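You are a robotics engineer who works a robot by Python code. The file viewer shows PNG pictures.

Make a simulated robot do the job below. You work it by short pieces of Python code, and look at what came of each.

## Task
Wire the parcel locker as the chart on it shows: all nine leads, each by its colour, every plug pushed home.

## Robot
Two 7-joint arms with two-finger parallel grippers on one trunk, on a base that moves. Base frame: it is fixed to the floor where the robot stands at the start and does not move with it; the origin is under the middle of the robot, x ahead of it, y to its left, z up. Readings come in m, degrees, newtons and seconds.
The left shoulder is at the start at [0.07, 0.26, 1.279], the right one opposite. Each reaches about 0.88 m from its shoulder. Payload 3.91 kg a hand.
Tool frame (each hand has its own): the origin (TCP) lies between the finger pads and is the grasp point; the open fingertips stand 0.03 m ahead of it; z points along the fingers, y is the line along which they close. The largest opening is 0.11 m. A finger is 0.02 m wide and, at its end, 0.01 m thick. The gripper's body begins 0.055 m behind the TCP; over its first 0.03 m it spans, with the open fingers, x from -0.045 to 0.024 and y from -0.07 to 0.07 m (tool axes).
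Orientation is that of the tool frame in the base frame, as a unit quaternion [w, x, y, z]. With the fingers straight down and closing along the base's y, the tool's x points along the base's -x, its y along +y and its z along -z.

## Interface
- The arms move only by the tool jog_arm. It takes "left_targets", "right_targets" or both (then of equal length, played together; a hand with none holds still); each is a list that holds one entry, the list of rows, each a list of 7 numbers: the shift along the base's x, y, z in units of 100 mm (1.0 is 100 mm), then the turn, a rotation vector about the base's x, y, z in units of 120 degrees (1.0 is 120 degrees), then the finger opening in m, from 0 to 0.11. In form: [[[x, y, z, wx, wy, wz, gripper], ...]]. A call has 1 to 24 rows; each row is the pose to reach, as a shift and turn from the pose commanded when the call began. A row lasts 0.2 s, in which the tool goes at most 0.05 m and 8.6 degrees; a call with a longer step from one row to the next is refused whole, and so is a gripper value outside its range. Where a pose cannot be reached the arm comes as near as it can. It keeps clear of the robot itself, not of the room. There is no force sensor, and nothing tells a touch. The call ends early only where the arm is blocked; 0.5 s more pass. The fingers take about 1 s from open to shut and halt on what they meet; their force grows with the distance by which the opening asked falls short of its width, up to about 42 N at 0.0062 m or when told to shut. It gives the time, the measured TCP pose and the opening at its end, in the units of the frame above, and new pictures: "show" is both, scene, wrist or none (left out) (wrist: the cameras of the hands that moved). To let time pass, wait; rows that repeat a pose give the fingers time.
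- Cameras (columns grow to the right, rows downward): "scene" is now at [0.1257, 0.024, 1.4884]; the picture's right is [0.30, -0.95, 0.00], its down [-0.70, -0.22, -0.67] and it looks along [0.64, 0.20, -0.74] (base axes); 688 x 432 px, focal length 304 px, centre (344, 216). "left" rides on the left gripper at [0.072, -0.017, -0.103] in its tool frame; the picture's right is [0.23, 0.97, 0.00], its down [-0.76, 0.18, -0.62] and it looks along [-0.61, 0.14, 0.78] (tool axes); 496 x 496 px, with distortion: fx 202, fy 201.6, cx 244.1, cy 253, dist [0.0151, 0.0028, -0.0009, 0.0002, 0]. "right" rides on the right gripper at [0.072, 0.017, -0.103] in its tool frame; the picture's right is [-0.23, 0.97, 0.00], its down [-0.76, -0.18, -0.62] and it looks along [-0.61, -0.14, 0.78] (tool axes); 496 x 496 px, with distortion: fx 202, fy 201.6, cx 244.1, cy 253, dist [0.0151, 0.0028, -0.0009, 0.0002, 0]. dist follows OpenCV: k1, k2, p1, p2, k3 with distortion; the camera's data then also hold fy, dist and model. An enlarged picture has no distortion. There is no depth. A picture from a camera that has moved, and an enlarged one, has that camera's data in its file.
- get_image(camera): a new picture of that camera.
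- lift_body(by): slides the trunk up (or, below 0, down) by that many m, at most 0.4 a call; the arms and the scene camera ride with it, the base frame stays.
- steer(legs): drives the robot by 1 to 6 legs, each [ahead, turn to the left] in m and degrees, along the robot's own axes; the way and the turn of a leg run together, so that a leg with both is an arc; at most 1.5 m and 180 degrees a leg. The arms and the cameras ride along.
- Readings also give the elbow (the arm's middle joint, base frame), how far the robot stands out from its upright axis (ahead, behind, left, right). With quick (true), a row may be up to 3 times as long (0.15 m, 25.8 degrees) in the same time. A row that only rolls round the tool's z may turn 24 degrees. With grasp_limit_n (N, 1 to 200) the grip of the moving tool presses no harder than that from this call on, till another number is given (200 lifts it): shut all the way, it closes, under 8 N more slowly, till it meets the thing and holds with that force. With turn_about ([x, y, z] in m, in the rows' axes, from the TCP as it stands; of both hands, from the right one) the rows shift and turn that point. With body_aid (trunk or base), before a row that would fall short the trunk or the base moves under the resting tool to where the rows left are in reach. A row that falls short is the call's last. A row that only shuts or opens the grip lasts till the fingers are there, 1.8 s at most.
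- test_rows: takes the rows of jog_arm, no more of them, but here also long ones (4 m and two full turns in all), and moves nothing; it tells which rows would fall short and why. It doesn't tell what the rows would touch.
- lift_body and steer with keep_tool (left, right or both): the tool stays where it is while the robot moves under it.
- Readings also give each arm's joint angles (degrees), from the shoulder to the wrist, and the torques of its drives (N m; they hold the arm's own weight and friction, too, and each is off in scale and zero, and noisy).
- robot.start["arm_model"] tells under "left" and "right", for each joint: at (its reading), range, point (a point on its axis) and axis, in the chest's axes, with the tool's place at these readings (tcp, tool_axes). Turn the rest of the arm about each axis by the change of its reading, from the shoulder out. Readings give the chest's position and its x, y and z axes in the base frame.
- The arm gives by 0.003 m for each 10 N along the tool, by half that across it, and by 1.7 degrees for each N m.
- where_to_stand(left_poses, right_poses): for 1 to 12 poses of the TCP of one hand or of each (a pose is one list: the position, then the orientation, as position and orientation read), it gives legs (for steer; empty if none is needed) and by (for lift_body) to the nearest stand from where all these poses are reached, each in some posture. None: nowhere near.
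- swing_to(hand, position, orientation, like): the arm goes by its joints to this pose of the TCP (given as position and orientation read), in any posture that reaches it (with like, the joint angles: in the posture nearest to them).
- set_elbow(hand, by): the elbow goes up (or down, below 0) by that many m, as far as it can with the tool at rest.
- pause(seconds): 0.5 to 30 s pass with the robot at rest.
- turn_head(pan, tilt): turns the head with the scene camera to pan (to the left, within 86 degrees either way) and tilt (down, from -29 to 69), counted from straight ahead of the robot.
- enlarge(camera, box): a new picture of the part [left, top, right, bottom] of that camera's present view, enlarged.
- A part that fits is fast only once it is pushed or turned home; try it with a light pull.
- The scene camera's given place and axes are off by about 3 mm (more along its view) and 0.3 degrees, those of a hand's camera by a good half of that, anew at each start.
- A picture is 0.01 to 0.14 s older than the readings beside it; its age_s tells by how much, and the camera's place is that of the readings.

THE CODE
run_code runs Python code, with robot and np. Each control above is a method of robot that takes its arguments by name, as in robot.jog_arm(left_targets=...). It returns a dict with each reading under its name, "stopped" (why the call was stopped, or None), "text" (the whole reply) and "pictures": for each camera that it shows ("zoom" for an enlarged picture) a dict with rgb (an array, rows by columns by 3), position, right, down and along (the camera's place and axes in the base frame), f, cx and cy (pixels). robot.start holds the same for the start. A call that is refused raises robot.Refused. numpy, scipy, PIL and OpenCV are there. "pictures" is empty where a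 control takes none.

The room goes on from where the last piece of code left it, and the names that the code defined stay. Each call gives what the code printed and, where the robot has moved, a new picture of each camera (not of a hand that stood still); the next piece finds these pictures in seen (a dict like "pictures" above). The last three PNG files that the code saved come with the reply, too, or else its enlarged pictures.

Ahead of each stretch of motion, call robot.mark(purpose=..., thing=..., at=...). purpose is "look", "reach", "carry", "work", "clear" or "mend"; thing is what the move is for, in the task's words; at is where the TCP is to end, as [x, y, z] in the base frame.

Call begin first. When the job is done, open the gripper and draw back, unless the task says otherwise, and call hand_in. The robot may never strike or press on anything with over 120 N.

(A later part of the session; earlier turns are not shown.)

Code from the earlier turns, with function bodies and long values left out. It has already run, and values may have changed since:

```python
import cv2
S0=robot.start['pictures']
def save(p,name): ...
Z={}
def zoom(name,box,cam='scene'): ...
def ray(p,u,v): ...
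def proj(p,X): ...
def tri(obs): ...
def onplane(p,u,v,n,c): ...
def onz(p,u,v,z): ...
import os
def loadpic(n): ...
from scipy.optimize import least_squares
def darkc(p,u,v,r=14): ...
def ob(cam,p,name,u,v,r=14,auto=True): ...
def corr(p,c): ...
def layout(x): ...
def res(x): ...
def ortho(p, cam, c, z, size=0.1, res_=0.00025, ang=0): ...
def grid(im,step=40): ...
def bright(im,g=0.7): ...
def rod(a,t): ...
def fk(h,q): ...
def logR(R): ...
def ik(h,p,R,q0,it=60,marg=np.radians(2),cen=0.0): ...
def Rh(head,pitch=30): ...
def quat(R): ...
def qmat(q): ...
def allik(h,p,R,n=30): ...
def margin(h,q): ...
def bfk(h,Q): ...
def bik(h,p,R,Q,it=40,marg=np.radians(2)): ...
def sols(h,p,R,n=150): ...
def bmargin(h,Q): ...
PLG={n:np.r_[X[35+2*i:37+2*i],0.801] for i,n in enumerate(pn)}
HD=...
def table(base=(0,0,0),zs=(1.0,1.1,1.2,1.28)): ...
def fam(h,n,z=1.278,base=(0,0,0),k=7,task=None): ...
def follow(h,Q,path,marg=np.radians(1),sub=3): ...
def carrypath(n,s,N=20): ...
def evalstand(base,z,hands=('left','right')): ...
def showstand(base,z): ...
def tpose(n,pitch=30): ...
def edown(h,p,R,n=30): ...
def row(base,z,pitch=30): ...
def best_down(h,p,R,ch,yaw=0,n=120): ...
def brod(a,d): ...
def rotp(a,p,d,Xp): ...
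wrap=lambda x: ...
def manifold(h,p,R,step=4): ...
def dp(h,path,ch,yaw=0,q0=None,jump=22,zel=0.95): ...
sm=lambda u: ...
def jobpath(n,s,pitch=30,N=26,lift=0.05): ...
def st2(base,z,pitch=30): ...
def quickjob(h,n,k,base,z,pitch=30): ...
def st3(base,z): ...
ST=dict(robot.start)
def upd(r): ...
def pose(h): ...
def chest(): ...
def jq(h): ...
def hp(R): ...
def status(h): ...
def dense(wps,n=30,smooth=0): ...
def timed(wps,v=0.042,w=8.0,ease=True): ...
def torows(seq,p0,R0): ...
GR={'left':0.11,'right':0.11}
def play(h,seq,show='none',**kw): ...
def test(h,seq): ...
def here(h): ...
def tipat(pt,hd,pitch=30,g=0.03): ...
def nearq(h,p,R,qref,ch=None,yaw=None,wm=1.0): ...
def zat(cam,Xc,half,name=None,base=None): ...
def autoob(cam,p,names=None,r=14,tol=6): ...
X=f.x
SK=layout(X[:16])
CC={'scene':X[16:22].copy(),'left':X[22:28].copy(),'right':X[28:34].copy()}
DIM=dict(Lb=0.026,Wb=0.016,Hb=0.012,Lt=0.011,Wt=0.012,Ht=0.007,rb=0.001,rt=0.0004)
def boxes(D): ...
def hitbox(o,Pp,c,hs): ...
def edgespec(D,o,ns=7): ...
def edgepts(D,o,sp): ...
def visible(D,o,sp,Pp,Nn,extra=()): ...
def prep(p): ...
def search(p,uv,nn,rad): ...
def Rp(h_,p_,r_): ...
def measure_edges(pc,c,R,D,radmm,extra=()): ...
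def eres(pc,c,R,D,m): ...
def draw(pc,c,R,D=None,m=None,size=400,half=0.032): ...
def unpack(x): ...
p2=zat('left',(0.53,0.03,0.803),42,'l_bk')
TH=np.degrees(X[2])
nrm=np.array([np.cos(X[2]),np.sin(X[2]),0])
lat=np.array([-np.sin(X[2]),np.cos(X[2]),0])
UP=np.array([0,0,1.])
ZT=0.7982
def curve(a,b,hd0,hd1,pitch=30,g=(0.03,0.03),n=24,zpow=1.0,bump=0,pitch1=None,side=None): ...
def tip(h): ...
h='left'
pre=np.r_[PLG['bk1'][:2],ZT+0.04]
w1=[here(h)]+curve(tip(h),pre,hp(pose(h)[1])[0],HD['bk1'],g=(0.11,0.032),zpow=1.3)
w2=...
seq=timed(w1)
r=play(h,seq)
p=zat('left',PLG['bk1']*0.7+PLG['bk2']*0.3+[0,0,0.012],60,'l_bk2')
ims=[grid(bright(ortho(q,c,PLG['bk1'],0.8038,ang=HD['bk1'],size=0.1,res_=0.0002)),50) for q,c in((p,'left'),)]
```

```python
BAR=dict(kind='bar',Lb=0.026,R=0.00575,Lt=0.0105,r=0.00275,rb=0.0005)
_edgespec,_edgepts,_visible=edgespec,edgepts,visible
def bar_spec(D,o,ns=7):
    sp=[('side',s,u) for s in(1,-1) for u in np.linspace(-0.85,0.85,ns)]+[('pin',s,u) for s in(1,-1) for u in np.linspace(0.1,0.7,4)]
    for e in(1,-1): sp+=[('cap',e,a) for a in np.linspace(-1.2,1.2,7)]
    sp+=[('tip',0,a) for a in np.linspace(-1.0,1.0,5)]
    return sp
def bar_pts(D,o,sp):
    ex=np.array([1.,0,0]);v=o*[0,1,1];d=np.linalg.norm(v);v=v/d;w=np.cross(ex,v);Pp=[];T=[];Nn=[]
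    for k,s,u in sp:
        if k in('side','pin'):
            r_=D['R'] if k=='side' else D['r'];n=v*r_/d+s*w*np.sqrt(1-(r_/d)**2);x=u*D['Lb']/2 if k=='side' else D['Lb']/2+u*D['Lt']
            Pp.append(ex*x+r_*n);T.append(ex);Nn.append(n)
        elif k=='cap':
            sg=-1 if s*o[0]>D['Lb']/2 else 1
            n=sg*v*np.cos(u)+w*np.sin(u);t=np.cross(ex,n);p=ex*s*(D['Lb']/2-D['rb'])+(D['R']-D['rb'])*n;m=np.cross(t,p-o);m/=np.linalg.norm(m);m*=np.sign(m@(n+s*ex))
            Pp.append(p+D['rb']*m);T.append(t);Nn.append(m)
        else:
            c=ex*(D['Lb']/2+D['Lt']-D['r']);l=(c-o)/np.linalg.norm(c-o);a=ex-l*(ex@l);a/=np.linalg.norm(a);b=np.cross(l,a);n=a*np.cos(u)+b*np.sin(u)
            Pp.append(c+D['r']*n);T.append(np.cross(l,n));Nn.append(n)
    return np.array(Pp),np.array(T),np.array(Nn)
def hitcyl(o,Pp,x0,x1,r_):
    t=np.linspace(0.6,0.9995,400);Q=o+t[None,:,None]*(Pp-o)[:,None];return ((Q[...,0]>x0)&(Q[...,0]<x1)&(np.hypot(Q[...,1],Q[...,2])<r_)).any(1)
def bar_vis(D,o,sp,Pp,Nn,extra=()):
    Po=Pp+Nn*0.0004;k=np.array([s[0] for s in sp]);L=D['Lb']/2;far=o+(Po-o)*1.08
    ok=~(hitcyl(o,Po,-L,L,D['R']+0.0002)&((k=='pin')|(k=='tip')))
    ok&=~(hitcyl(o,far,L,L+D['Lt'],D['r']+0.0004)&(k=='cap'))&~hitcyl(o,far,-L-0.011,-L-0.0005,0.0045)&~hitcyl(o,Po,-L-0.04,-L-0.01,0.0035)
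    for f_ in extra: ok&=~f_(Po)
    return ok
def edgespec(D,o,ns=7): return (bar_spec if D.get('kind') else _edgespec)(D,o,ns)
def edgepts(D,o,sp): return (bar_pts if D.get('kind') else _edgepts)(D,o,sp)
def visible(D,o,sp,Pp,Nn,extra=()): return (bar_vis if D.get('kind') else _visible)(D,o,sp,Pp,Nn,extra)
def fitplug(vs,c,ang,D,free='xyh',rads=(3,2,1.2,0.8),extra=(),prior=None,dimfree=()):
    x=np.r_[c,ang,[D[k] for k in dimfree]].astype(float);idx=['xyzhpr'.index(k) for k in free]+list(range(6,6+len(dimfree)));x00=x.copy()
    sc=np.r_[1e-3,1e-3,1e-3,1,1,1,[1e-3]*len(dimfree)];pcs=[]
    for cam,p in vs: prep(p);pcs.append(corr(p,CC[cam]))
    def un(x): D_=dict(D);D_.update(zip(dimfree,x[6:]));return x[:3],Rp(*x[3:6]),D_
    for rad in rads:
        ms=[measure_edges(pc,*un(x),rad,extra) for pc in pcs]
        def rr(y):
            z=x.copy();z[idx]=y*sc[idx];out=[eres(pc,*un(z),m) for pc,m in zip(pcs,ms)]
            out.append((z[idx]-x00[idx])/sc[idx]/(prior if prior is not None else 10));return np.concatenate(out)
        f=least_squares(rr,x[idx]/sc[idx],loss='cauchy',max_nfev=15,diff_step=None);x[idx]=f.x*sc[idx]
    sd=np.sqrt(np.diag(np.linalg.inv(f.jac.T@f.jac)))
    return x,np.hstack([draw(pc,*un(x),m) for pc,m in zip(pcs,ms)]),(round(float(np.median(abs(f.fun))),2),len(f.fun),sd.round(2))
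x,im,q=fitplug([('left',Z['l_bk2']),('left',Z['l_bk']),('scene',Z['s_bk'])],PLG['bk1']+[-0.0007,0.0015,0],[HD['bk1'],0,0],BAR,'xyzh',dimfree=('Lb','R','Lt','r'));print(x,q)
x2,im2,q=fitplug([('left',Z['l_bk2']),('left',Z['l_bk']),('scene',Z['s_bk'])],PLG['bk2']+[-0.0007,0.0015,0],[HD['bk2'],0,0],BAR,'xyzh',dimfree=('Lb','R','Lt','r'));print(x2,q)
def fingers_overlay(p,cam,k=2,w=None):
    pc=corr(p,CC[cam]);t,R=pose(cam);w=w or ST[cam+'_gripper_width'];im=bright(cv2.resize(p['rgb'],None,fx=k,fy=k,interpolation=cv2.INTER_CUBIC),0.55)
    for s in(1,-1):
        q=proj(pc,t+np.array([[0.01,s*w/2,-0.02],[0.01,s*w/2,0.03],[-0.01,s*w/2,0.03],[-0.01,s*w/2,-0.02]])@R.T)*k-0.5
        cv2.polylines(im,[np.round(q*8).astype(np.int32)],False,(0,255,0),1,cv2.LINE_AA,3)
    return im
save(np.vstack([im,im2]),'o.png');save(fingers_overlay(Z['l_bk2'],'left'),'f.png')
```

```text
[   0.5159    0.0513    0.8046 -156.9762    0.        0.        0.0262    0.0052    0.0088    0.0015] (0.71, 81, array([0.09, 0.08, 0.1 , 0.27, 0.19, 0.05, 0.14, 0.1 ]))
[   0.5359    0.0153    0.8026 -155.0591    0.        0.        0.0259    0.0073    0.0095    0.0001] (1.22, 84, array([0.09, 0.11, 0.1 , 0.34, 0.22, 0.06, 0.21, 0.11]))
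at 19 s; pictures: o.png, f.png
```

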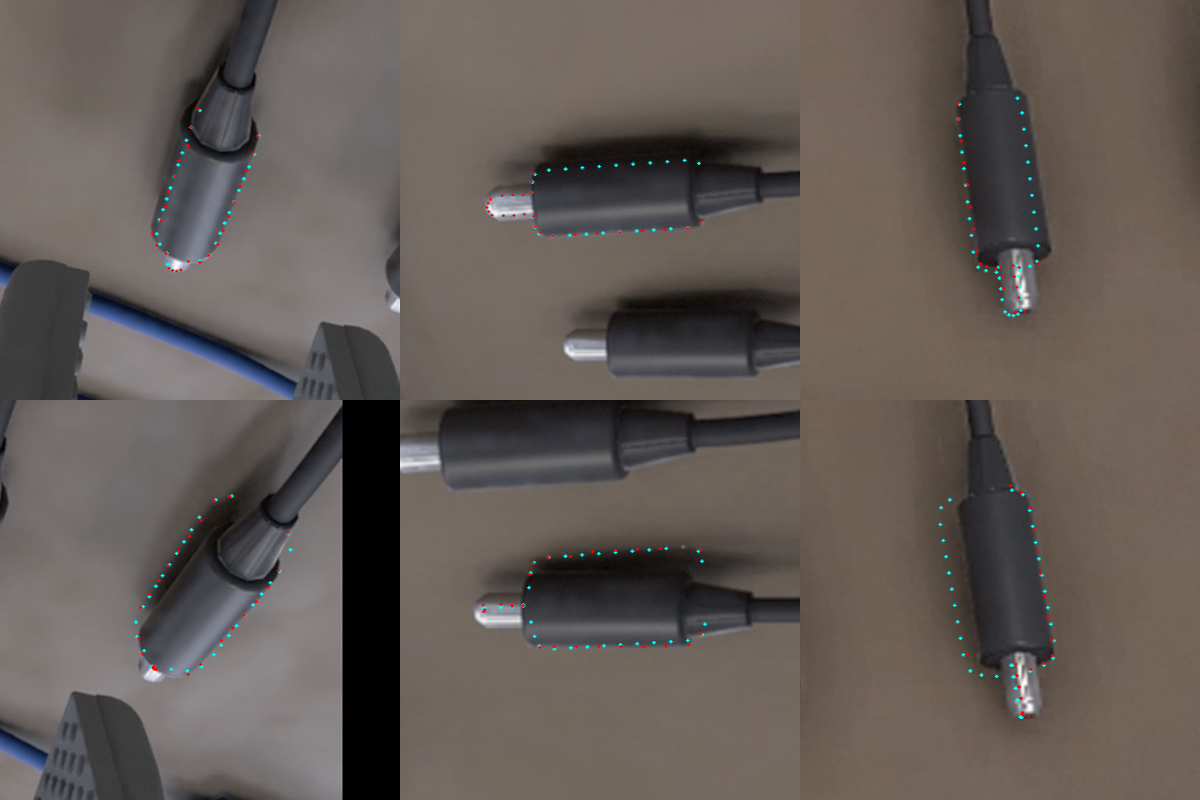

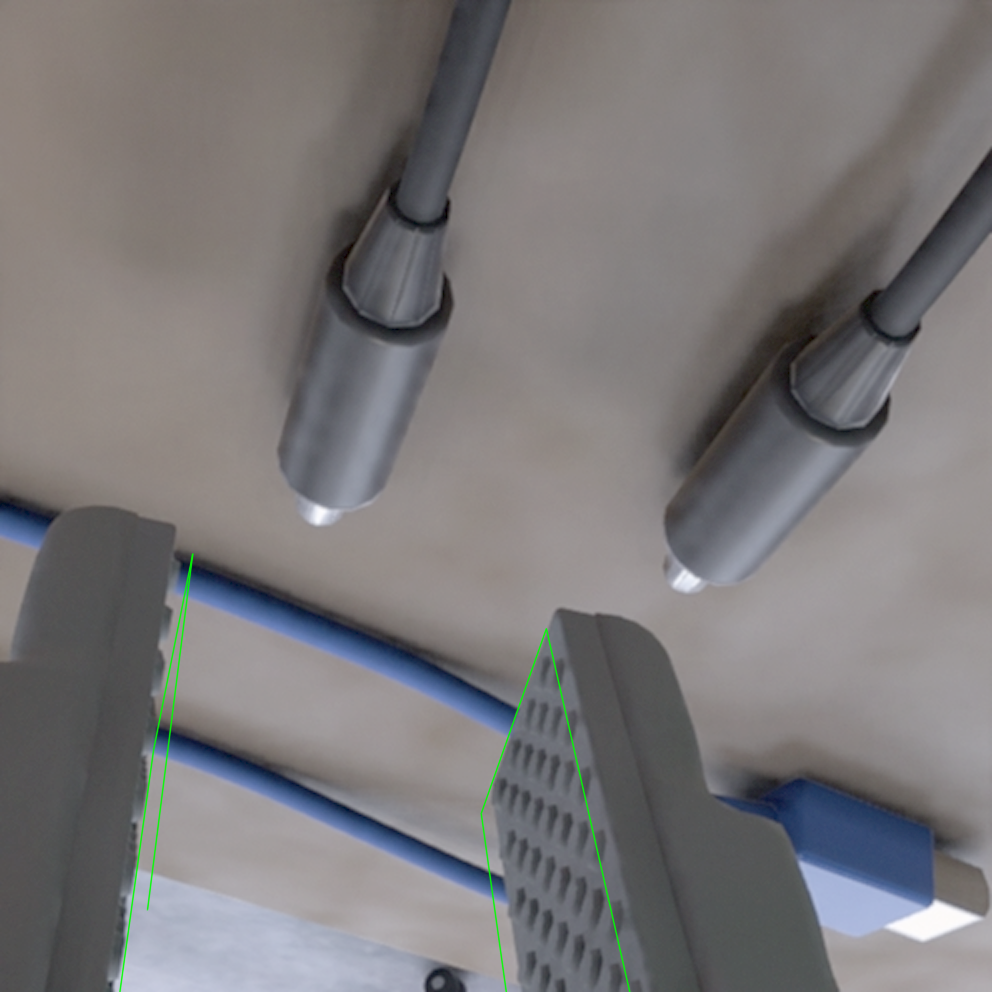

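```python
def camR(p): return np.stack([p['right'],p['down'],p['along']],1)
def cam_in_tool(p,t,R): return R.T@(np.array(p['position'])-t),R.T@camR(p)
a0=cam_in_tool(S0['left'],np.array(robot.start['left_position']),qmat(robot.start['left_orientation']))
a1=cam_in_tool(Z['l_bk2'],*pose('left'));print(a0,a1)
b0=cam_in_tool(S0['right'],np.array(robot.start['right_position']),qmat(robot.start['right_orientation']));print(b0)
def orth(M): U,_,Vt=np.linalg.svd(M);return U@Vt
CT={'left':((a0[0]+a1[0])/2,orth(a0[1]+a1[1])),'right':(b0[0],orth(b0[1]))}
def intool(p,h,dy=0):
    q=dict(p);q['position']=CT[h][0]-np.array([0,dy,0]);q['right'],q['down'],q['along']=CT[h][1].T;return corr(q,CC[h])
print('near R',tri([(intool(Z['L1'],'left',0.1099/2),452.5,228.5),(intool(Z['l_bk2'],'left',0.0315/2),280,304)]))
print('far R',tri([(intool(Z['L1'],'left',0.1099/2),421.5,284.5),(intool(Z['l_bk2'],'left',0.0315/2),246,397.5)]))
print('near L',tri([(intool(Z['L3'],'left',-0.1099/2),415.5,152.5),(intool(Z['l_bk2'],'left',-0.0315/2),88,262.5)]))
def crop(p,u,v,hw,size=480,g=0.6,step=10):
    k=size/(2*hw);M=np.array([[k,0,size/2-k*(u-0.5)-0.5],[0,k,size/2-k*(v-0.5)-0.5]]);im=bright(cv2.warpAffine(p['rgb'],M,(size,size),flags=cv2.INTER_CUBIC),g);o=im.copy()
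    for a in range(int(np.ceil((u-hw)/step))*step,int(u+hw),step):
        x=int(round((a-u)*k+size/2-0.5));cv2.line(o,(x,0),(x,size),(0,255,255),1);cv2.putText(im,str(a),(x+2,11),0,0.36,(255,255,0),1,cv2.LINE_AA)
    for a in range(int(np.ceil((v-hw)/step))*step,int(v+hw),step):
        y=int(round((a-v)*k+size/2-0.5));cv2.line(o,(0,y),(size,y),(0,255,255),1);cv2.putText(im,str(a),(2,y-2),0,0.36,(255,255,0),1,cv2.LINE_AA)
    return cv2.addWeighted(o,0.22,im,0.78,0)
ims=[]
for cam,nm,hw,st_ in[('left','l_bk2',100,20),('left','l_bk',120,20),('scene','s_bk',45,10)]:
    u,v=proj(corr(Z[nm],CC[cam]),PLG['bk1']);ims.append(crop(Z[nm],u,v,hw,520,step=st_))
save(np.hstack(ims),'o.png')
```

```text
(array([ 0.0719, -0.0181, -0.1027]), array([[ 0.2292, -0.761 , -0.6068],
       [ 0.9733,  0.1782,  0.1442],
       [-0.0016, -0.6237,  0.7816]])) (array([ 0.0745, -0.0179, -0.1036]), array([[ 0.2272, -0.7614, -0.6073],
       [ 0.9739,  0.1753,  0.1447],
       [-0.0037, -0.6243,  0.7812]]))
(array([ 0.0721,  0.0179, -0.1024]), array([[-0.2269, -0.7623, -0.606 ],
       [ 0.9739, -0.1759, -0.1436],
       [ 0.0028, -0.6228,  0.7823]]))
near R (array([0.0113, 0.    , 0.0292]), [0.0001615674632080824, 0.00016156746320808378])
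far R (array([-0.0077, -0.0003,  0.0287]), [0.00014565262511908464, 0.00014565262511908442])
near L (array([ 0.0123, -0.0021,  0.0285]), [0.00040481569024959825, 0.000404815690249588])
at 19 s; pictures: o.png
```

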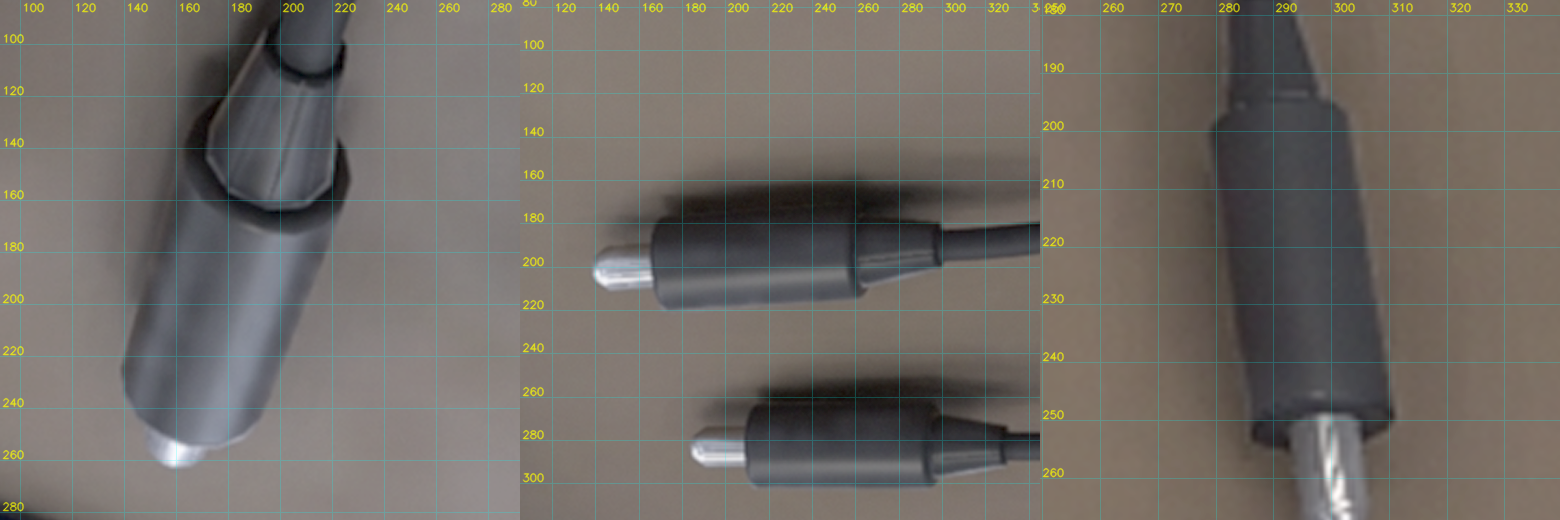

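```python
r=robot.get_image(camera='left');print(r['text']);print([k for k in r])
upd(r);status('left');a1=cam_in_tool(r['pictures']['left'],*pose('left'));print(a1)
print(Z['l_bk2']['position'],r['pictures']['left']['position'],seen['left']['position'])
```

```text
taken
['stopped', 'text', 'taken', 'pictures']
left tcp [0.5297 0.0558 0.8641] tip [0.5161 0.0496 0.8381] head/pitch/roll [-155.38   29.89    0.  ] w 0.0315 q [59.7, 17.2, -100.6, 56.0, -65.4, 15.7, -15.8] chest [ 0.0578 -0.0064  1.4236] -12.09 t 18.7
(array([ 0.0745, -0.0179, -0.1036]), array([[ 0.2272, -0.7614, -0.6073],
       [ 0.9739,  0.1753,  0.1447],
       [-0.0037, -0.6243,  0.7812]]))
[0.6279 0.1205 0.9168] [0.6279 0.1205 0.9168] [0.6279 0.1205 0.9168]
at 19 s; pictures: none, as the robot has not moved
```

```python
r=upd(robot.pause(seconds=0.5));status('left')
p=robot.get_image(camera='left')['pictures']['left'];print(p['position'],cam_in_tool(p,*pose('left')))
```

```text
left tcp [0.5298 0.056  0.8642] tip [0.5162 0.0498 0.8382] head/pitch/roll [-155.38   29.89    0.  ] w 0.0315 q [59.7, 17.2, -100.6, 56.0, -65.4, 15.7, -15.7] chest [ 0.0578 -0.0062  1.4236] -12.09 t 19.2
[0.6279 0.1206 0.9169] (array([ 0.0744, -0.0179, -0.1035]), array([[ 0.2275, -0.7613, -0.6072],
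       [ 0.9738,  0.1753,  0.145 ],
       [-0.0039, -0.6243,  0.7812]]))
at 19 s; pictures: scene
```

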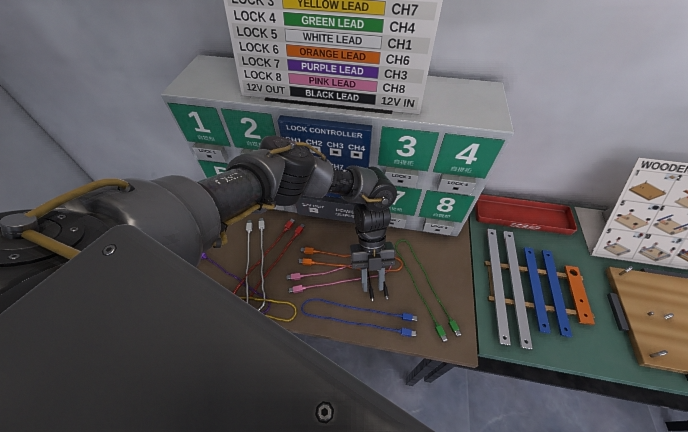

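```python
CT['left']=(np.array([0.0719,-0.0174,-0.1028]),orth(np.array([[0.2273,-0.7614,-0.6071],[0.9738,0.1767,0.143],[-0.0016,-0.6237,0.7816]])))
CT['right']=(np.array([0.0719,0.0174,-0.1028]),orth(np.array([[-0.2273,-0.7614,-0.6071],[0.9738,-0.1767,-0.143],[0.0016,-0.6237,0.7816]])))
def tool_of(p,h): R=orth(camR(p))@CT[h][1].T;return np.array(p['position'])-R@CT[h][0],R
for fn in sorted(os.listdir('pics')):
    if fn.endswith('json') and ('left' in fn or 'right' in fn):
        h_='left' if 'left' in fn else 'right';t,R=tool_of(loadpic(fn[:-5]),h_);print(fn,t,hp(R).round(2))
print(tipat(pre,HD['bk1'])[0])
```

```text
000_left.json [0.496  0.4183 1.3101] [-0.  0. -0.]
000_right.json [ 0.3128 -0.0456  1.2667] [ 0.02 -0.08  0.06]
001_left.json [0.496  0.4183 1.3101] [-0.  0. -0.]
001_right.json [ 0.3128 -0.0456  1.2667] [ 0.02 -0.08  0.06]
011_left.json [0.496  0.4183 1.3101] [ 0. -0. -0.]
011_right.json [ 0.3128 -0.0456  1.2667] [ 0.02 -0.09  0.06]
024_left.json [0.3908 0.3013 0.96  ] [-79.8   30.19  -0.03]
024_right.json [ 0.3592 -0.4206  1.0189] [25.04 30.05  0.2 ]
031_left.json [0.3908 0.3013 0.96  ] [-79.8   30.19  -0.03]
033_left.json [0.3908 0.3013 0.96  ] [-79.8   30.19  -0.03]
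035_right.json [ 0.3592 -0.4206  1.0189] [25.04 30.05  0.2 ]
040_left.json [0.5028 0.2075 0.959 ] [-92.4   29.78   0.12]
042_left.json [0.5028 0.2075 0.959 ] [-92.4   29.78   0.12]
042_right.json [ 0.3223 -0.4927  1.0198] [12.95 30.13  0.17]
044_left.json [0.5028 0.2075 0.959 ] [-92.4   29.78   0.12]
044_right.json [ 0.3223 -0.4927  1.0198] [12.95 30.13  0.17]
046_left.json [0.532  0.0572 0.8636] [-155.32   29.9     0.11]
048_left.json [0.532  0.0572 0.8636] [-155.32   29.9     0.11]
048_right.json [ 0.3231 -0.4939  1.0185] [12.93 30.07  0.19]
049_left.json [0.532  0.0572 0.8636] [-155.32   29.9     0.11]
051_left.json [0.532  0.0572 0.8637] [-155.3    29.9     0.12]
052_left.json [0.532  0.0572 0.8637] [-155.3    29.9     0.12]
052_right.json [ 0.3231 -0.4938  1.0186] [12.93 30.07  0.18]
[0.532  0.0573 0.8642]
at 19 s; pictures: none, as the robot has not moved
```

```python
LAST={};POSE={}
def look(h):
    p=robot.get_image(camera=h)['pictures'][h];LAST[h]=p;POSE[h]=tool_of(p,h);return p
def pose(h): return POSE[h]
_play=play
def play(h,seq,**kw):
    p0,R0=pose(h);nch=int(np.ceil(len(seq)/24));sz=int(np.ceil(len(seq)/nch))
    for i in range(0,len(seq),sz):
        part=seq[i:i+sz];r=upd(robot.jog_arm(**{h+'_targets':[torows(part,p0,R0)]},**kw))
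        p0,R0=part[-1][:2];GR[h]=part[-1][2]
        extra=[l for l in r['text'].split('\n') if not any(l.startswith(k) for k in('time_s','left_','right_','trunk travel','robot x','stands out','chest','head pan','at ','left joints allow','right joints allow'))]
        if extra: print('NOTE',extra)
        if r.get('stopped') or np.linalg.norm(np.array(ST[h+'_position'])-p0)>0.012: print('off by',np.array(ST[h+'_position'])-p0);break
    look(h);R_=pose(h)[1];f_=np.cross(R_[:,1],UP);f_/=np.linalg.norm(f_);B_=np.stack([f_,np.cross(UP,f_),UP])
    print('  err mm fwd/left/up: cam',(B_@(pose(h)[0]-p0)*1000).round(1),'reading',(B_@(np.array(ST[h+'_position'])-p0)*1000).round(1),'rot',(B_@np.degrees(logR(R_@R0.T))).round(2),'w',ST[h+'_gripper_width'])
    return r
look('left');look('right')
print('near R',tri([(intool(Z['L1'],'left',0.1099/2),452.5,228.5),(intool(Z['l_bk2'],'left',0.0315/2),280,304)]))
print('far R',tri([(intool(Z['L1'],'left',0.1099/2),421.5,284.5),(intool(Z['l_bk2'],'left',0.0315/2),246,397.5)]))
print('near L',tri([(intool(Z['L3'],'left',-0.1099/2),415.5,152.5),(intool(Z['l_bk2'],'left',-0.0315/2),88,262.5)]))
c1,c2,c3=corr(Z['l_bk2'],CC['left']),corr(Z['l_bk'],CC['left']),corr(Z['s_bk'],CC['scene'])
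print('rear centre',tri([(c1,195.5,146),(c2,261,195),(c3,290.3,200.5)]))
print('rear centre',tri([(c1,195.5,146),(c3,290.3,200.5)]))
print('front centre',tri([(c1,166,229),(c2,170,198.5),(c3,297.5,251)]))
print('front centre',tri([(c1,166,229),(c3,297.5,251)]))
for z in(0.803,0.804,0.805):
    a=onz(c1,195.5,146,z);b=onz(c1,166,229,z);print(z,a,b,np.linalg.norm(a-b),'dia',63.5/c1['f']*((a-c1['position'])@c1['along']))
print('dia scene',22.7/c3['f']*((PLG['bk1']-c3['position'])@c3['along']))
```

```text
near R (array([0.01  , 0.0005, 0.0297]), [0.0001695526301992662, 0.00016955263019927485])
far R (array([-0.0091,  0.0001,  0.0292]), [0.00014105552379130553, 0.00014105552379130564])
near L (array([ 0.011 , -0.0017,  0.0289]), [0.00041275573778907446, 0.00041275573778907896])
rear centre (array([0.5275, 0.0565, 0.8047]), [0.0007102437381209588, 0.0002011487665694499, 0.0005602362466089987])
rear centre (array([0.5274, 0.0565, 0.8045]), [0.0006237092146030371, 0.0006237092146029088])
front centre (array([0.5043, 0.0463, 0.804 ]), [0.0006255705408393169, 0.0006259907266381256, 0.001002635506194215])
front centre (array([0.5048, 0.0463, 0.8041]), [0.0007412286689234981, 0.000741228668923466])
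0.803 [0.5259 0.0563 0.803 ] [0.5034 0.0463 0.803 ] 0.024655001573662825 dia 0.01159609471135879
0.804 [0.5268 0.0568 0.804 ] [0.5045 0.047  0.804 ] 0.02443721980867544 dia 0.011493664461429357
0.805 [0.5277 0.0574 0.805 ] [0.5055 0.0476 0.805 ] 0.024219438043688046 dia 0.011391234211499932
dia scene 0.010687274870659383
at 19 s; pictures: none, as the robot has not moved
```

```python
ZT=0.7987;g=np.array([0.5160,0.0518,ZT+0.006])
r=play(h,timed([here(h),tipat(g,-155.5,g=0.024)],v=0.02));status(h)
p=zat('left',g,42,'l_g');save(np.hstack([fingers_overlay(p,'left',1),cv2.resize(bright(zat('scene',g,24)['rgb']),(790,496))]),'o.png')
```

```text
err mm fwd/left/up: cam [-0.2  1.3  0.3] reading [ 0.8  0.2 -0.2] rot [ 0.04 -0.02 -0.39] w 0.0247
left tcp [0.5304 0.057  0.831 ] tip [0.5167 0.0508 0.805 ] head/pitch/roll [-155.89   30.02    0.04] w 0.0247 q [57.4, 12.8, -104.1, 45.6, -63.1, 19.6, -20.7] chest [ 0.0578 -0.0062  1.4236] -12.09 t 20.3
at 20 s; pictures: scene, left, o.png
```

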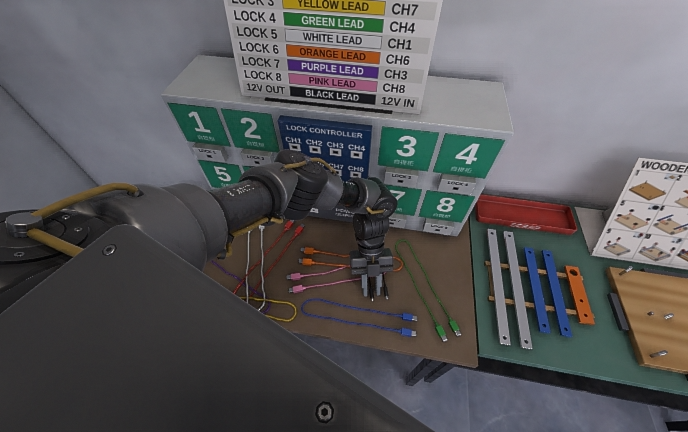

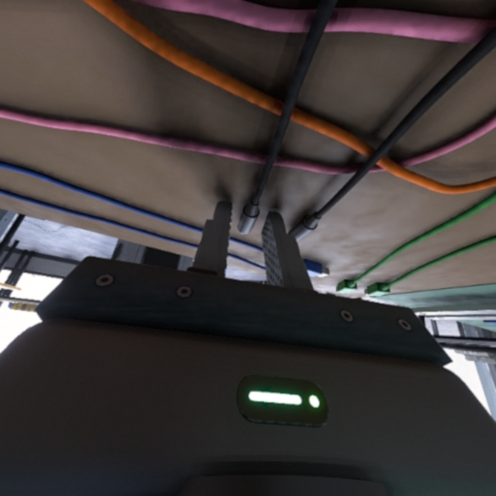

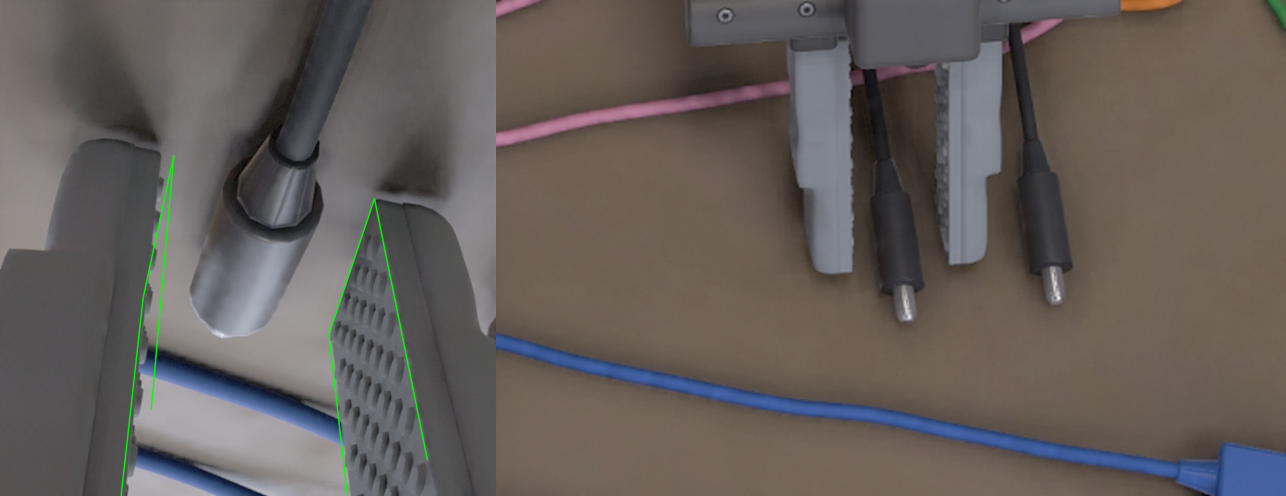

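```python
def grip(h,w,**kw):
    r=upd(robot.jog_arm(**{h+'_targets':[[[0,0,0,0,0,0,w]]]},**kw));GR[h]=w;look(h);print('  w',ST[h+'_gripper_width'],'t',ST['time_s']);return r
grip(h,0.0);status(h)
def handzoom(h,name=None,half=42): return zat(h,tip(h)+UP*0.002,half,name,LAST[h])
p=handzoom(h,'l_g2');save(np.hstack([crop(p,248,248,200,600,step=20),cv2.resize(bright(zat('scene',g,24)['rgb']),(955,600))]),'o.png')
```

```text
w 0.0103 t 21.1
left tcp [0.5303 0.0568 0.8308] tip [0.5167 0.0507 0.8049] head/pitch/roll [-155.92   30.      0.04] w 0.0103 q [57.4, 12.7, -104.2, 45.6, -63.1, 19.6, -20.7] chest [ 0.0578 -0.006   1.4236] -12.09 t 21.1
at 21 s; pictures: scene, left, o.png
```

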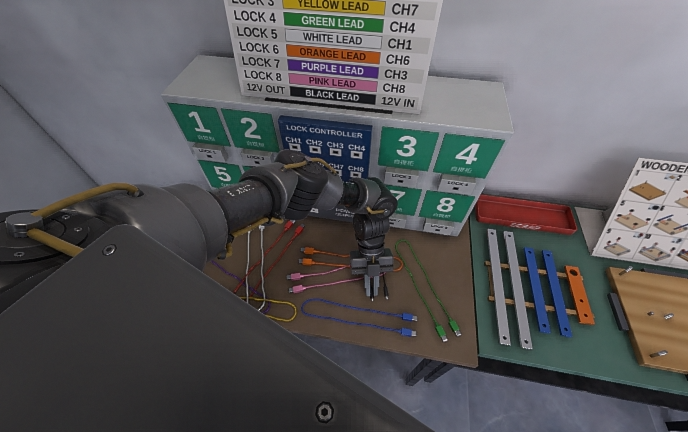

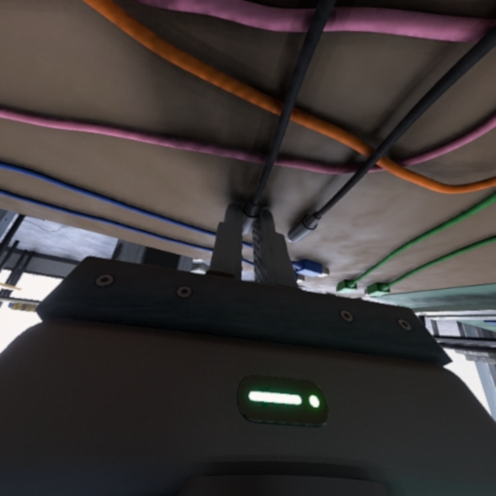

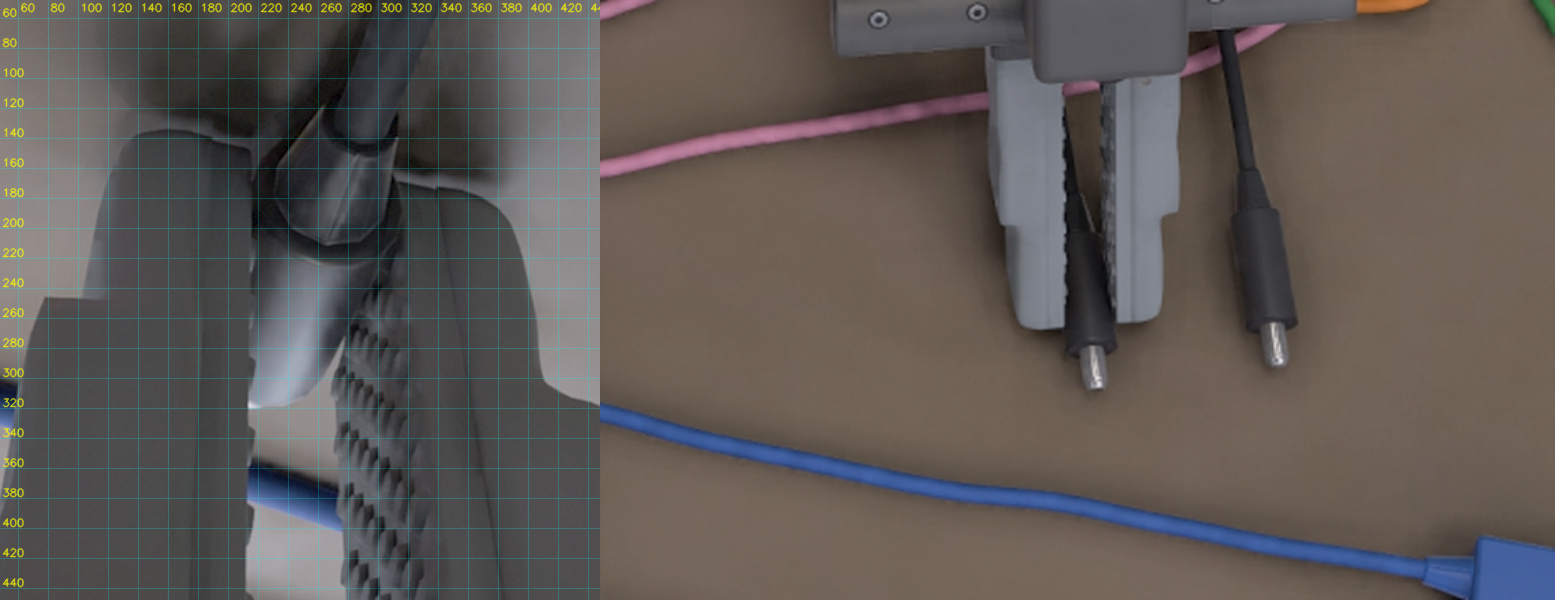

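```python
R30=Rh(0,30)
def H(h): # hand frame: origin at the fingertip centre, axes forward/left/up for a 30 degree lean
    t,R=pose(h);return t+0.03*R[:,2],R@R30.T
def inH(p,h):
    q=intool(p,h);q['position']=R30@(q['position']-[0,0,0.03])
    for k in('right','down','along'): q[k]=R30@q[k]
    return q
def barwire(pc,c,R,D,im,tf,col=(0,255,0)):
    a=np.linspace(0,2*np.pi,40)
    for x,r_ in[(-D['Lb']/2,D['R']),(D['Lb']/2,D['R']),(D['Lb']/2+D['Lt']-D['r'],D['r'])]:
        q=tf(proj(pc,c+np.stack([np.full(40,x),r_*np.cos(a),r_*np.sin(a)],1)@R.T));cv2.polylines(im,[np.round(q*8).astype(np.int32)],False,col,1,cv2.LINE_AA,3)
def view(pc,c,half=0.02,size=500,g=0.6):
    u,v=proj(pc,c);hw=half*pc['f']/((c-pc['position'])@pc['along']);k=size/(2*hw)
    M=np.array([[k,0,size/2-k*(u-0.5)-0.5],[0,k,size/2-k*(v-0.5)-0.5]]);im=bright(cv2.warpAffine(pc['rgb'],M,(size,size),flags=cv2.INTER_CUBIC),g)
    return im,(lambda q:(np.atleast_2d(q)-[u,v])*k+size/2-0.5)
def line(im,tf,pc,Pp,col=(255,255,0),closed=False): cv2.polylines(im,[np.round(tf(proj(pc,np.array(Pp)))*8).astype(np.int32)],closed,col,1,cv2.LINE_AA,3)
BAR.update(R=0.0055,Lb=0.0255,Lt=0.0105)
pc=inH(Z['l_g'],'left')
for z in(-0.0015,-0.0005,0.0005): print(z,onz(pc,272,200,z),onz(pc,231,297,z))
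ps=corr(zat('scene',g,24),CC['scene']);o_,RH=H('left')
ims=[]
c=np.array([0.0,-0.0008,-0.0006])
for nm in('l_g','l_g2'):
    pc=inH(Z[nm],'left');im,tf=view(pc,c,0.016);barwire(pc,c,np.eye(3),BAR,im,tf);ims.append(im)
im,tf=view(ps,o_,0.03);barwire(ps,o_+RH@c,RH,BAR,im,tf);t,R=pose('left')
for s in(1,-1): line(im,tf,ps,t+np.array([[-0.01,s*0.006,0.0],[-0.01,s*0.006,0.03],[-0.01,s*0.015,0.03]])@R.T)
save(np.hstack(ims+[im]),'o.png')
```

```text
-0.0015 [-0.0091 -0.0001 -0.0015] [ 0.0156 -0.0002 -0.0015]
-0.0005 [-0.0106 -0.0004 -0.0005] [ 0.0138 -0.0004 -0.0005]
0.0005 [-0.012  -0.0006  0.0005] [ 0.012  -0.0007  0.0005]
at 21 s; pictures: o.png
```

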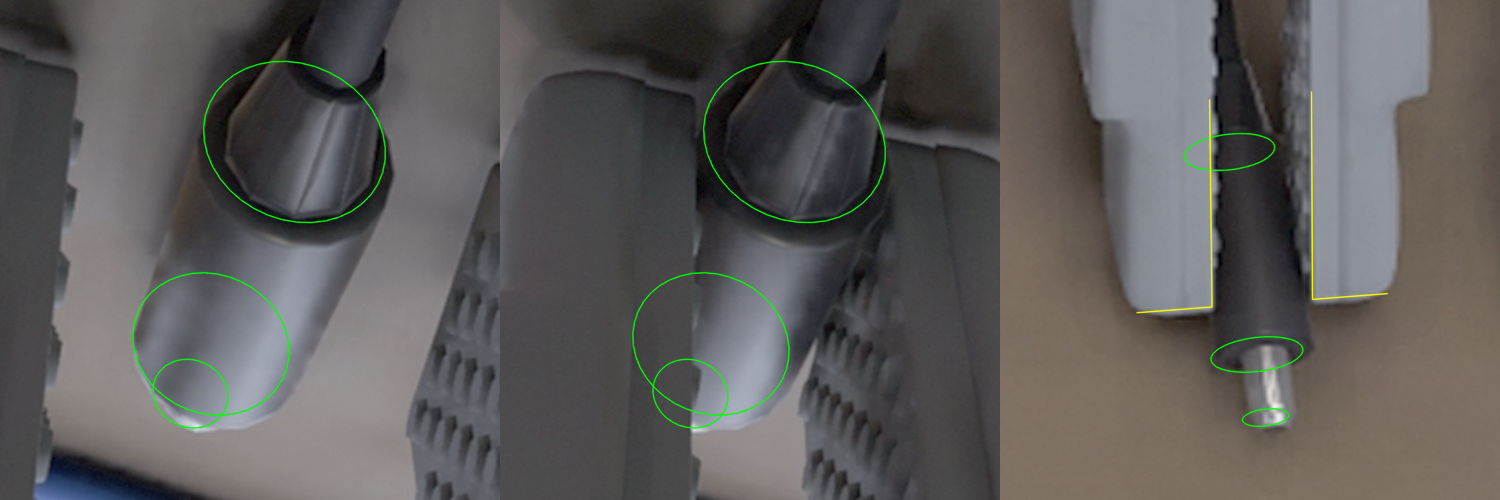

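```python
HP=np.array([[x,y,z] for x in(-0.045,0.024) for y in(-0.07,0.07) for z in(-0.055,-0.085)]+[[x,y,z] for x in(0.05,0.1) for y in(-0.04,0.04) for z in(-0.09,-0.13)]+[[0.06*np.cos(a),0.06*np.sin(a),z] for a in np.arange(8)*np.pi/4 for z in(-0.12,-0.19,-0.25)])
def clear(seq):
    d=[];z=[]
    for p,R,g_ in seq:
        W=p+HP@R.T;d.append((X[0]*nrm[0]+X[1]*nrm[1]-W@nrm).min());z.append(W[:,2].min()-ZT)
    return 'hand clears face %.0f mm, table %.0f mm'%(min(d)*1000,min(z)*1000)
def carry(h,s,gap=0.025,reach=0.0235,lift=0.04,off=0.005,zpow=1.0,bump=0.02,back=0.03,tpow=1.0,lat_=0.0,dz=0.0,pitch=30):
    a=tip(h);hd=hp(pose(h)[1])[0];sg=-1 if h=='left' else 1;b=SK[s]-(gap+reach)*nrm+sg*off*lat+dz*UP;w=[here(h)];n=40
    for u in np.linspace(0,1,n+1)[1:]:
        uu=np.clip((u-0.06)/0.94,0,1);uu=uu*np.minimum(1,uu/0.12*0.5+0.5)
        p=a+(b-a)*uu;l_=lift*sm(u/0.16+0.0)
        p[2]=a[2]+l_+(b[2]-a[2]-lift)*uu**zpow+bump*np.sin(np.pi*uu)
        p=p-nrm*back*np.sin(np.pi*uu)+lat*lat_*np.sin(np.pi*uu)
        w.append(tipat(p,hd+(TH-hd)*uu**tpow,pitch,GR[h]))
    return w
seq=timed(carry(h,'OUT'));print(len(seq),clear(seq));t_=test(h,seq);print(t_)
if 'every row' in t_:
    robot.mark(purpose="carry",thing="black lead to 12V OUT",at=seq[-1][0].tolist())
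    r=play(h,seq);status(h)
    p=handzoom(h,'l_s',50);save(crop(p,248,248,248,900,step=40),'o.png')
```

```text
23 hand clears face 32 mm, table 80 mm
every row is in reach
  err mm fwd/left/up: cam [-1.1  0.5 -0.4] reading [-1.2  0.1  0.2] rot [-0.36 -0.03 -0.05] w 0.0103
left tcp [0.6345 0.2847 0.8857] tip [0.6493 0.2869 0.8597] head/pitch/roll [ 9.07 30.03 -0.36] w 0.0103 q [25.5, 49.7, -56.4, 92.4, -30.7, -52.4, 107.9] chest [ 0.059  -0.0073  1.4231] -12.08 t 26.1
at 28 s; pictures: scene, left, o.png
```

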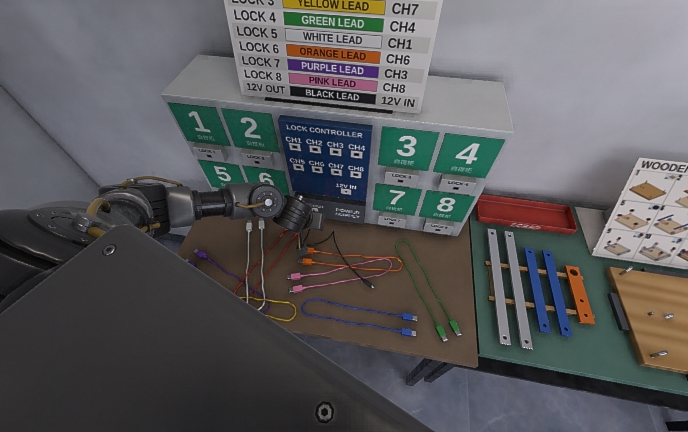

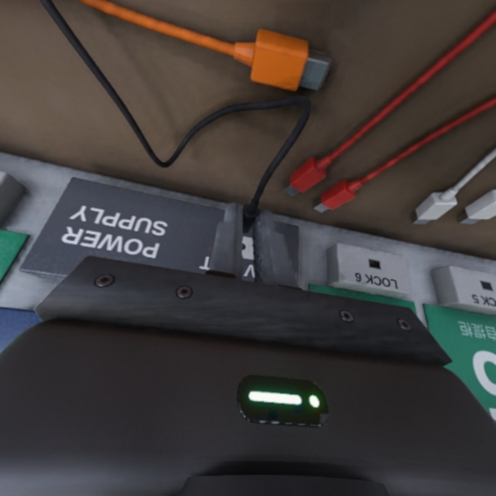

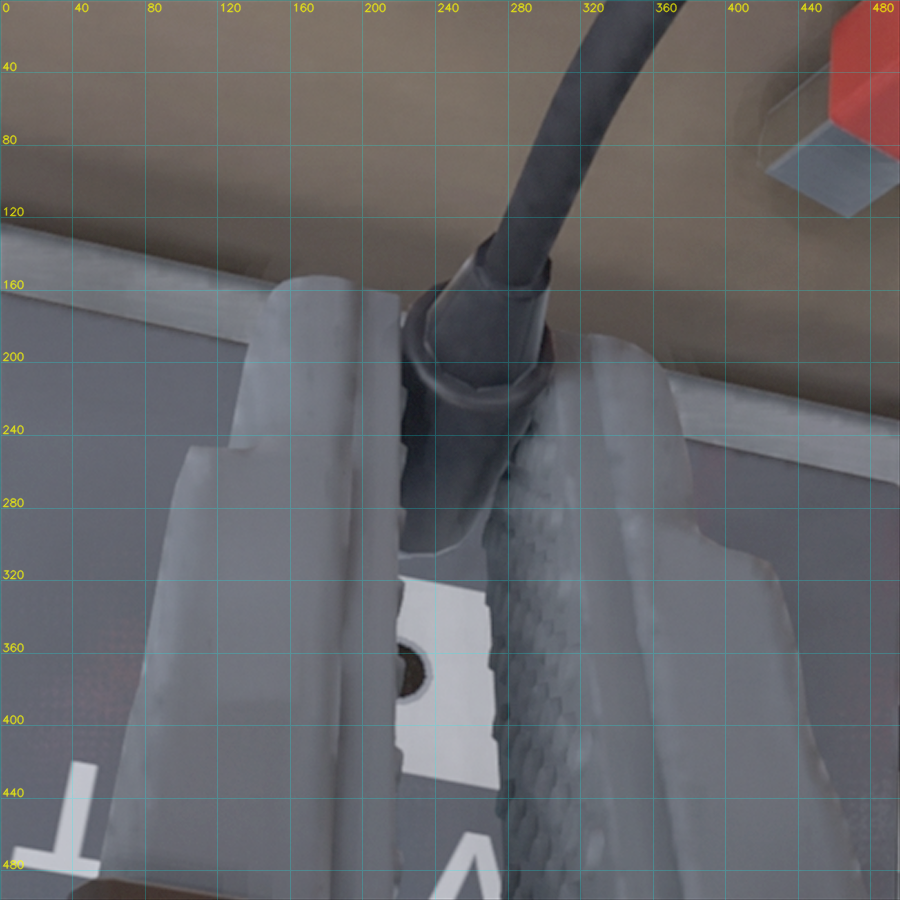

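```python
def faceortho(pc,c,size=(0.05,0.05),res_=0.0001,depth=0):
    W_,H_=int(size[0]/res_),int(size[1]/res_);ii,jj=np.mgrid[0:H_,0:W_]
    P_=c+depth*nrm-((jj+.5-W_/2)*res_)[...,None]*lat-((ii+.5-H_/2)*res_)[...,None]*UP
    uv=proj(pc,P_.reshape(-1,3)).reshape(H_,W_,2).astype(np.float32)-0.5
    return cv2.remap(pc['rgb'],uv[...,0],uv[...,1],cv2.INTER_CUBIC)
ims=[]
for n in('OUT','L6','L5'):
    p=zat('left',SK[n],42,'l_s'+n,LAST['left']);ims.append(grid(bright(faceortho(corr(p,CC['left']),SK[n])),50))
ims2=[grid(bright(faceortho(corr(Z['l_out'],CC['left']),SK['OUT'])),50)]
for n in('IN','L7'):
    p=zat('scene',SK[n],36,'s_'+n);ims2.append(grid(bright(faceortho(corr(p,CC['scene']),SK[n])),50))
save(np.vstack([np.hstack(ims),np.hstack(ims2)]),'o.png')
ims=[];c=np.array([0.0001,-0.0006,0.0006])
for nm in('l_g2','l_s'):
    pc=inH(Z[nm],'left');im,tf=view(pc,c,0.016,600);barwire(pc,c,np.eye(3),BAR,im,tf);ims.append(im)
save(np.hstack(ims),'f.png')
```

```text
at 28 s; pictures: o.png, f.png
```

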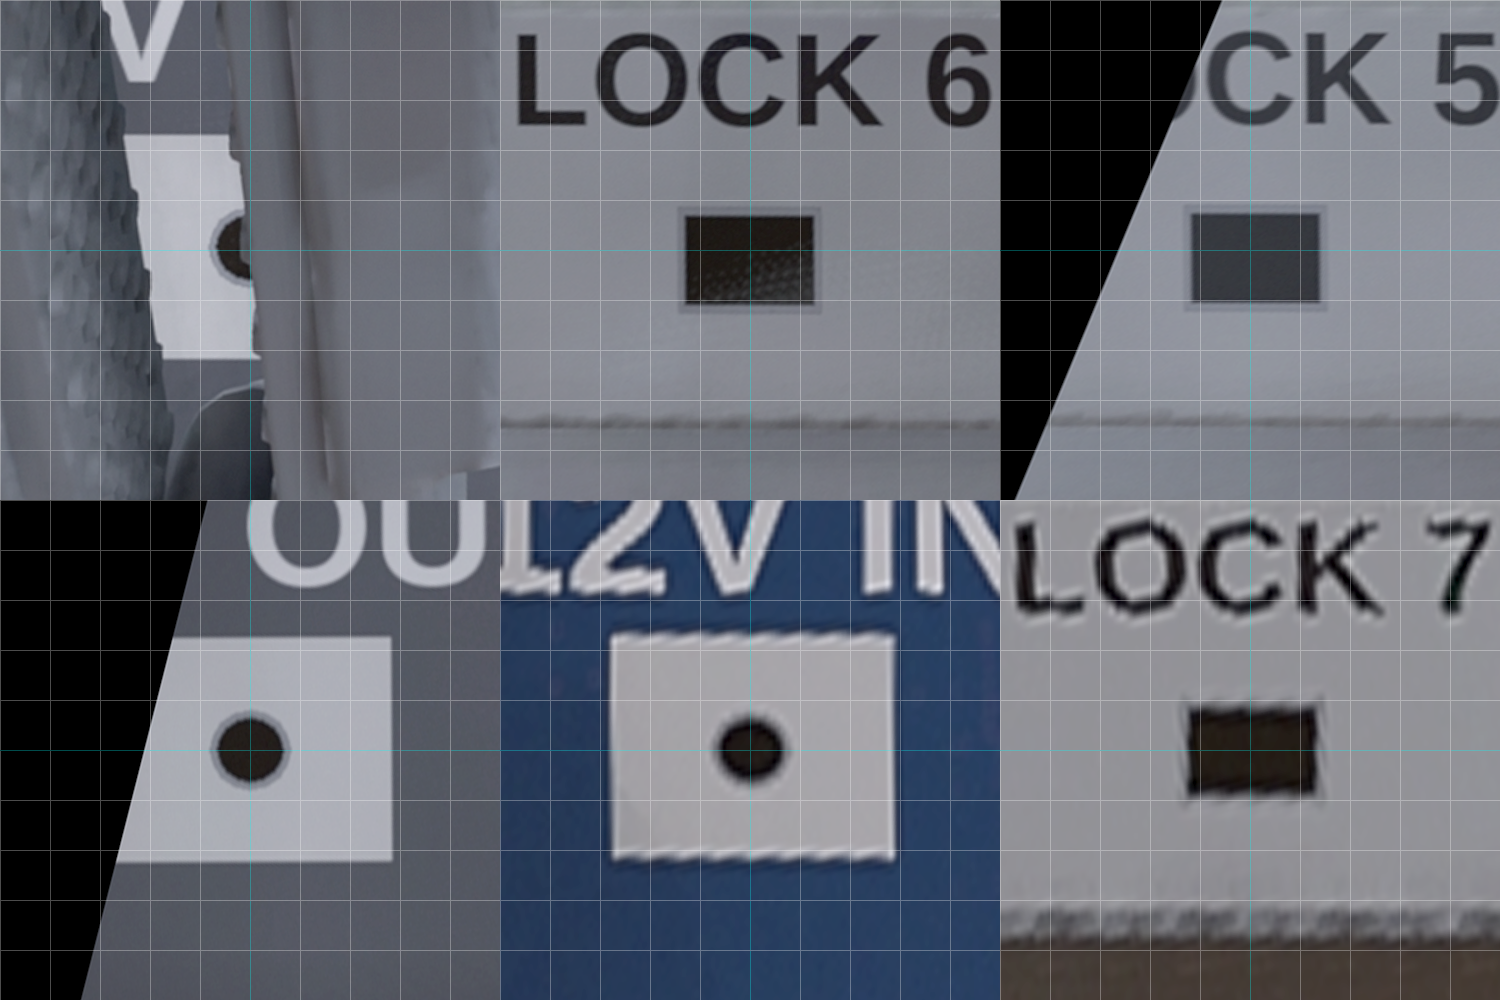

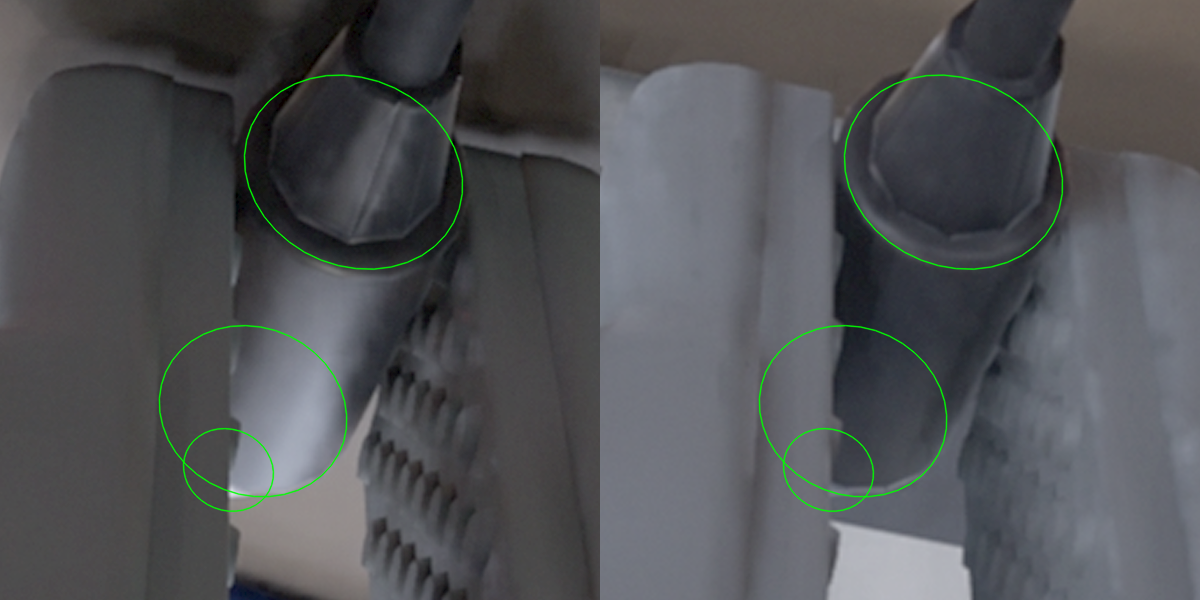

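```python
def aligned(S,cH,ang,d,D):
    # hand pose at which the plug's shoulder is d before the face at S; ang: plug heading,pitch,roll in hand
    RH=Rp(TH,0,0)@Rp(*ang).T;o=S-nrm*(d+D['Lb']/2)-RH@cH;R=RH@R30
    return (o-0.03*R[:,2],R,0.0)
def seat(h,S,cH,D):
    o,RH=H(h);c=o+RH@cH;e=c+nrm*D['Lb']/2-S
    print('  shoulder gap %.1f  left %.1f  up %.1f mm'%(-e@nrm*1000,e@lat*1000,e[2]*1000),'torques',ST[h+'_joint torques'])
cH=np.array([0.0001,-0.0006,0.0001]);S=SK['OUT']+UP*0.0002
tg=aligned(S,cH,(0,0,0),BAR['Lt']+0.002,BAR)
robot.mark(purpose="work",thing="black plug into 12V OUT",at=aligned(S,cH,(0,0,0),0,BAR)[0].tolist())
r=play(h,timed([here(h),tg],v=0.015));seat(h,S,cH,BAR)
p=handzoom(h,'l_s2');pc=corr(p,CC['left']);o,RH=H(h);im,tf=view(pc,o+RH@cH+nrm*0.01,0.025,700);barwire(pc,o+RH@cH,RH,BAR,im,tf)
def plate(S): return [S+lat*a*0.0142+UP*b*0.0112 for a,b in((1,1),(1,-1),(-1,-1),(-1,1))]
line(im,tf,pc,plate(S),closed=True);line(im,tf,pc,[S+0.00325*(lat*np.cos(a)+UP*np.sin(a)) for a in np.linspace(0,6.3,30)])
ps=corr(zat('scene',S,24),CC['scene']);im2,tf=view(ps,S-nrm*0.01,0.035,700);barwire(ps,o+RH@cH,RH,BAR,im2,tf);line(im2,tf,ps,plate(S),closed=True)
save(np.hstack([im,im2]),'o.png')
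```

```text
err mm fwd/left/up: cam [ 0.7 -1.  -0.5] reading [ 0.2 -0.9 -1.1] rot [0.03 0.24 0.07] w 0.0103
  shoulder gap 12.0  left -1.0  up -0.6 mm torques [14.33, 11.36, 6.89, 3.29, 1.02, -0.11, 0.12]
at 29 s; pictures: scene, left, o.png
```

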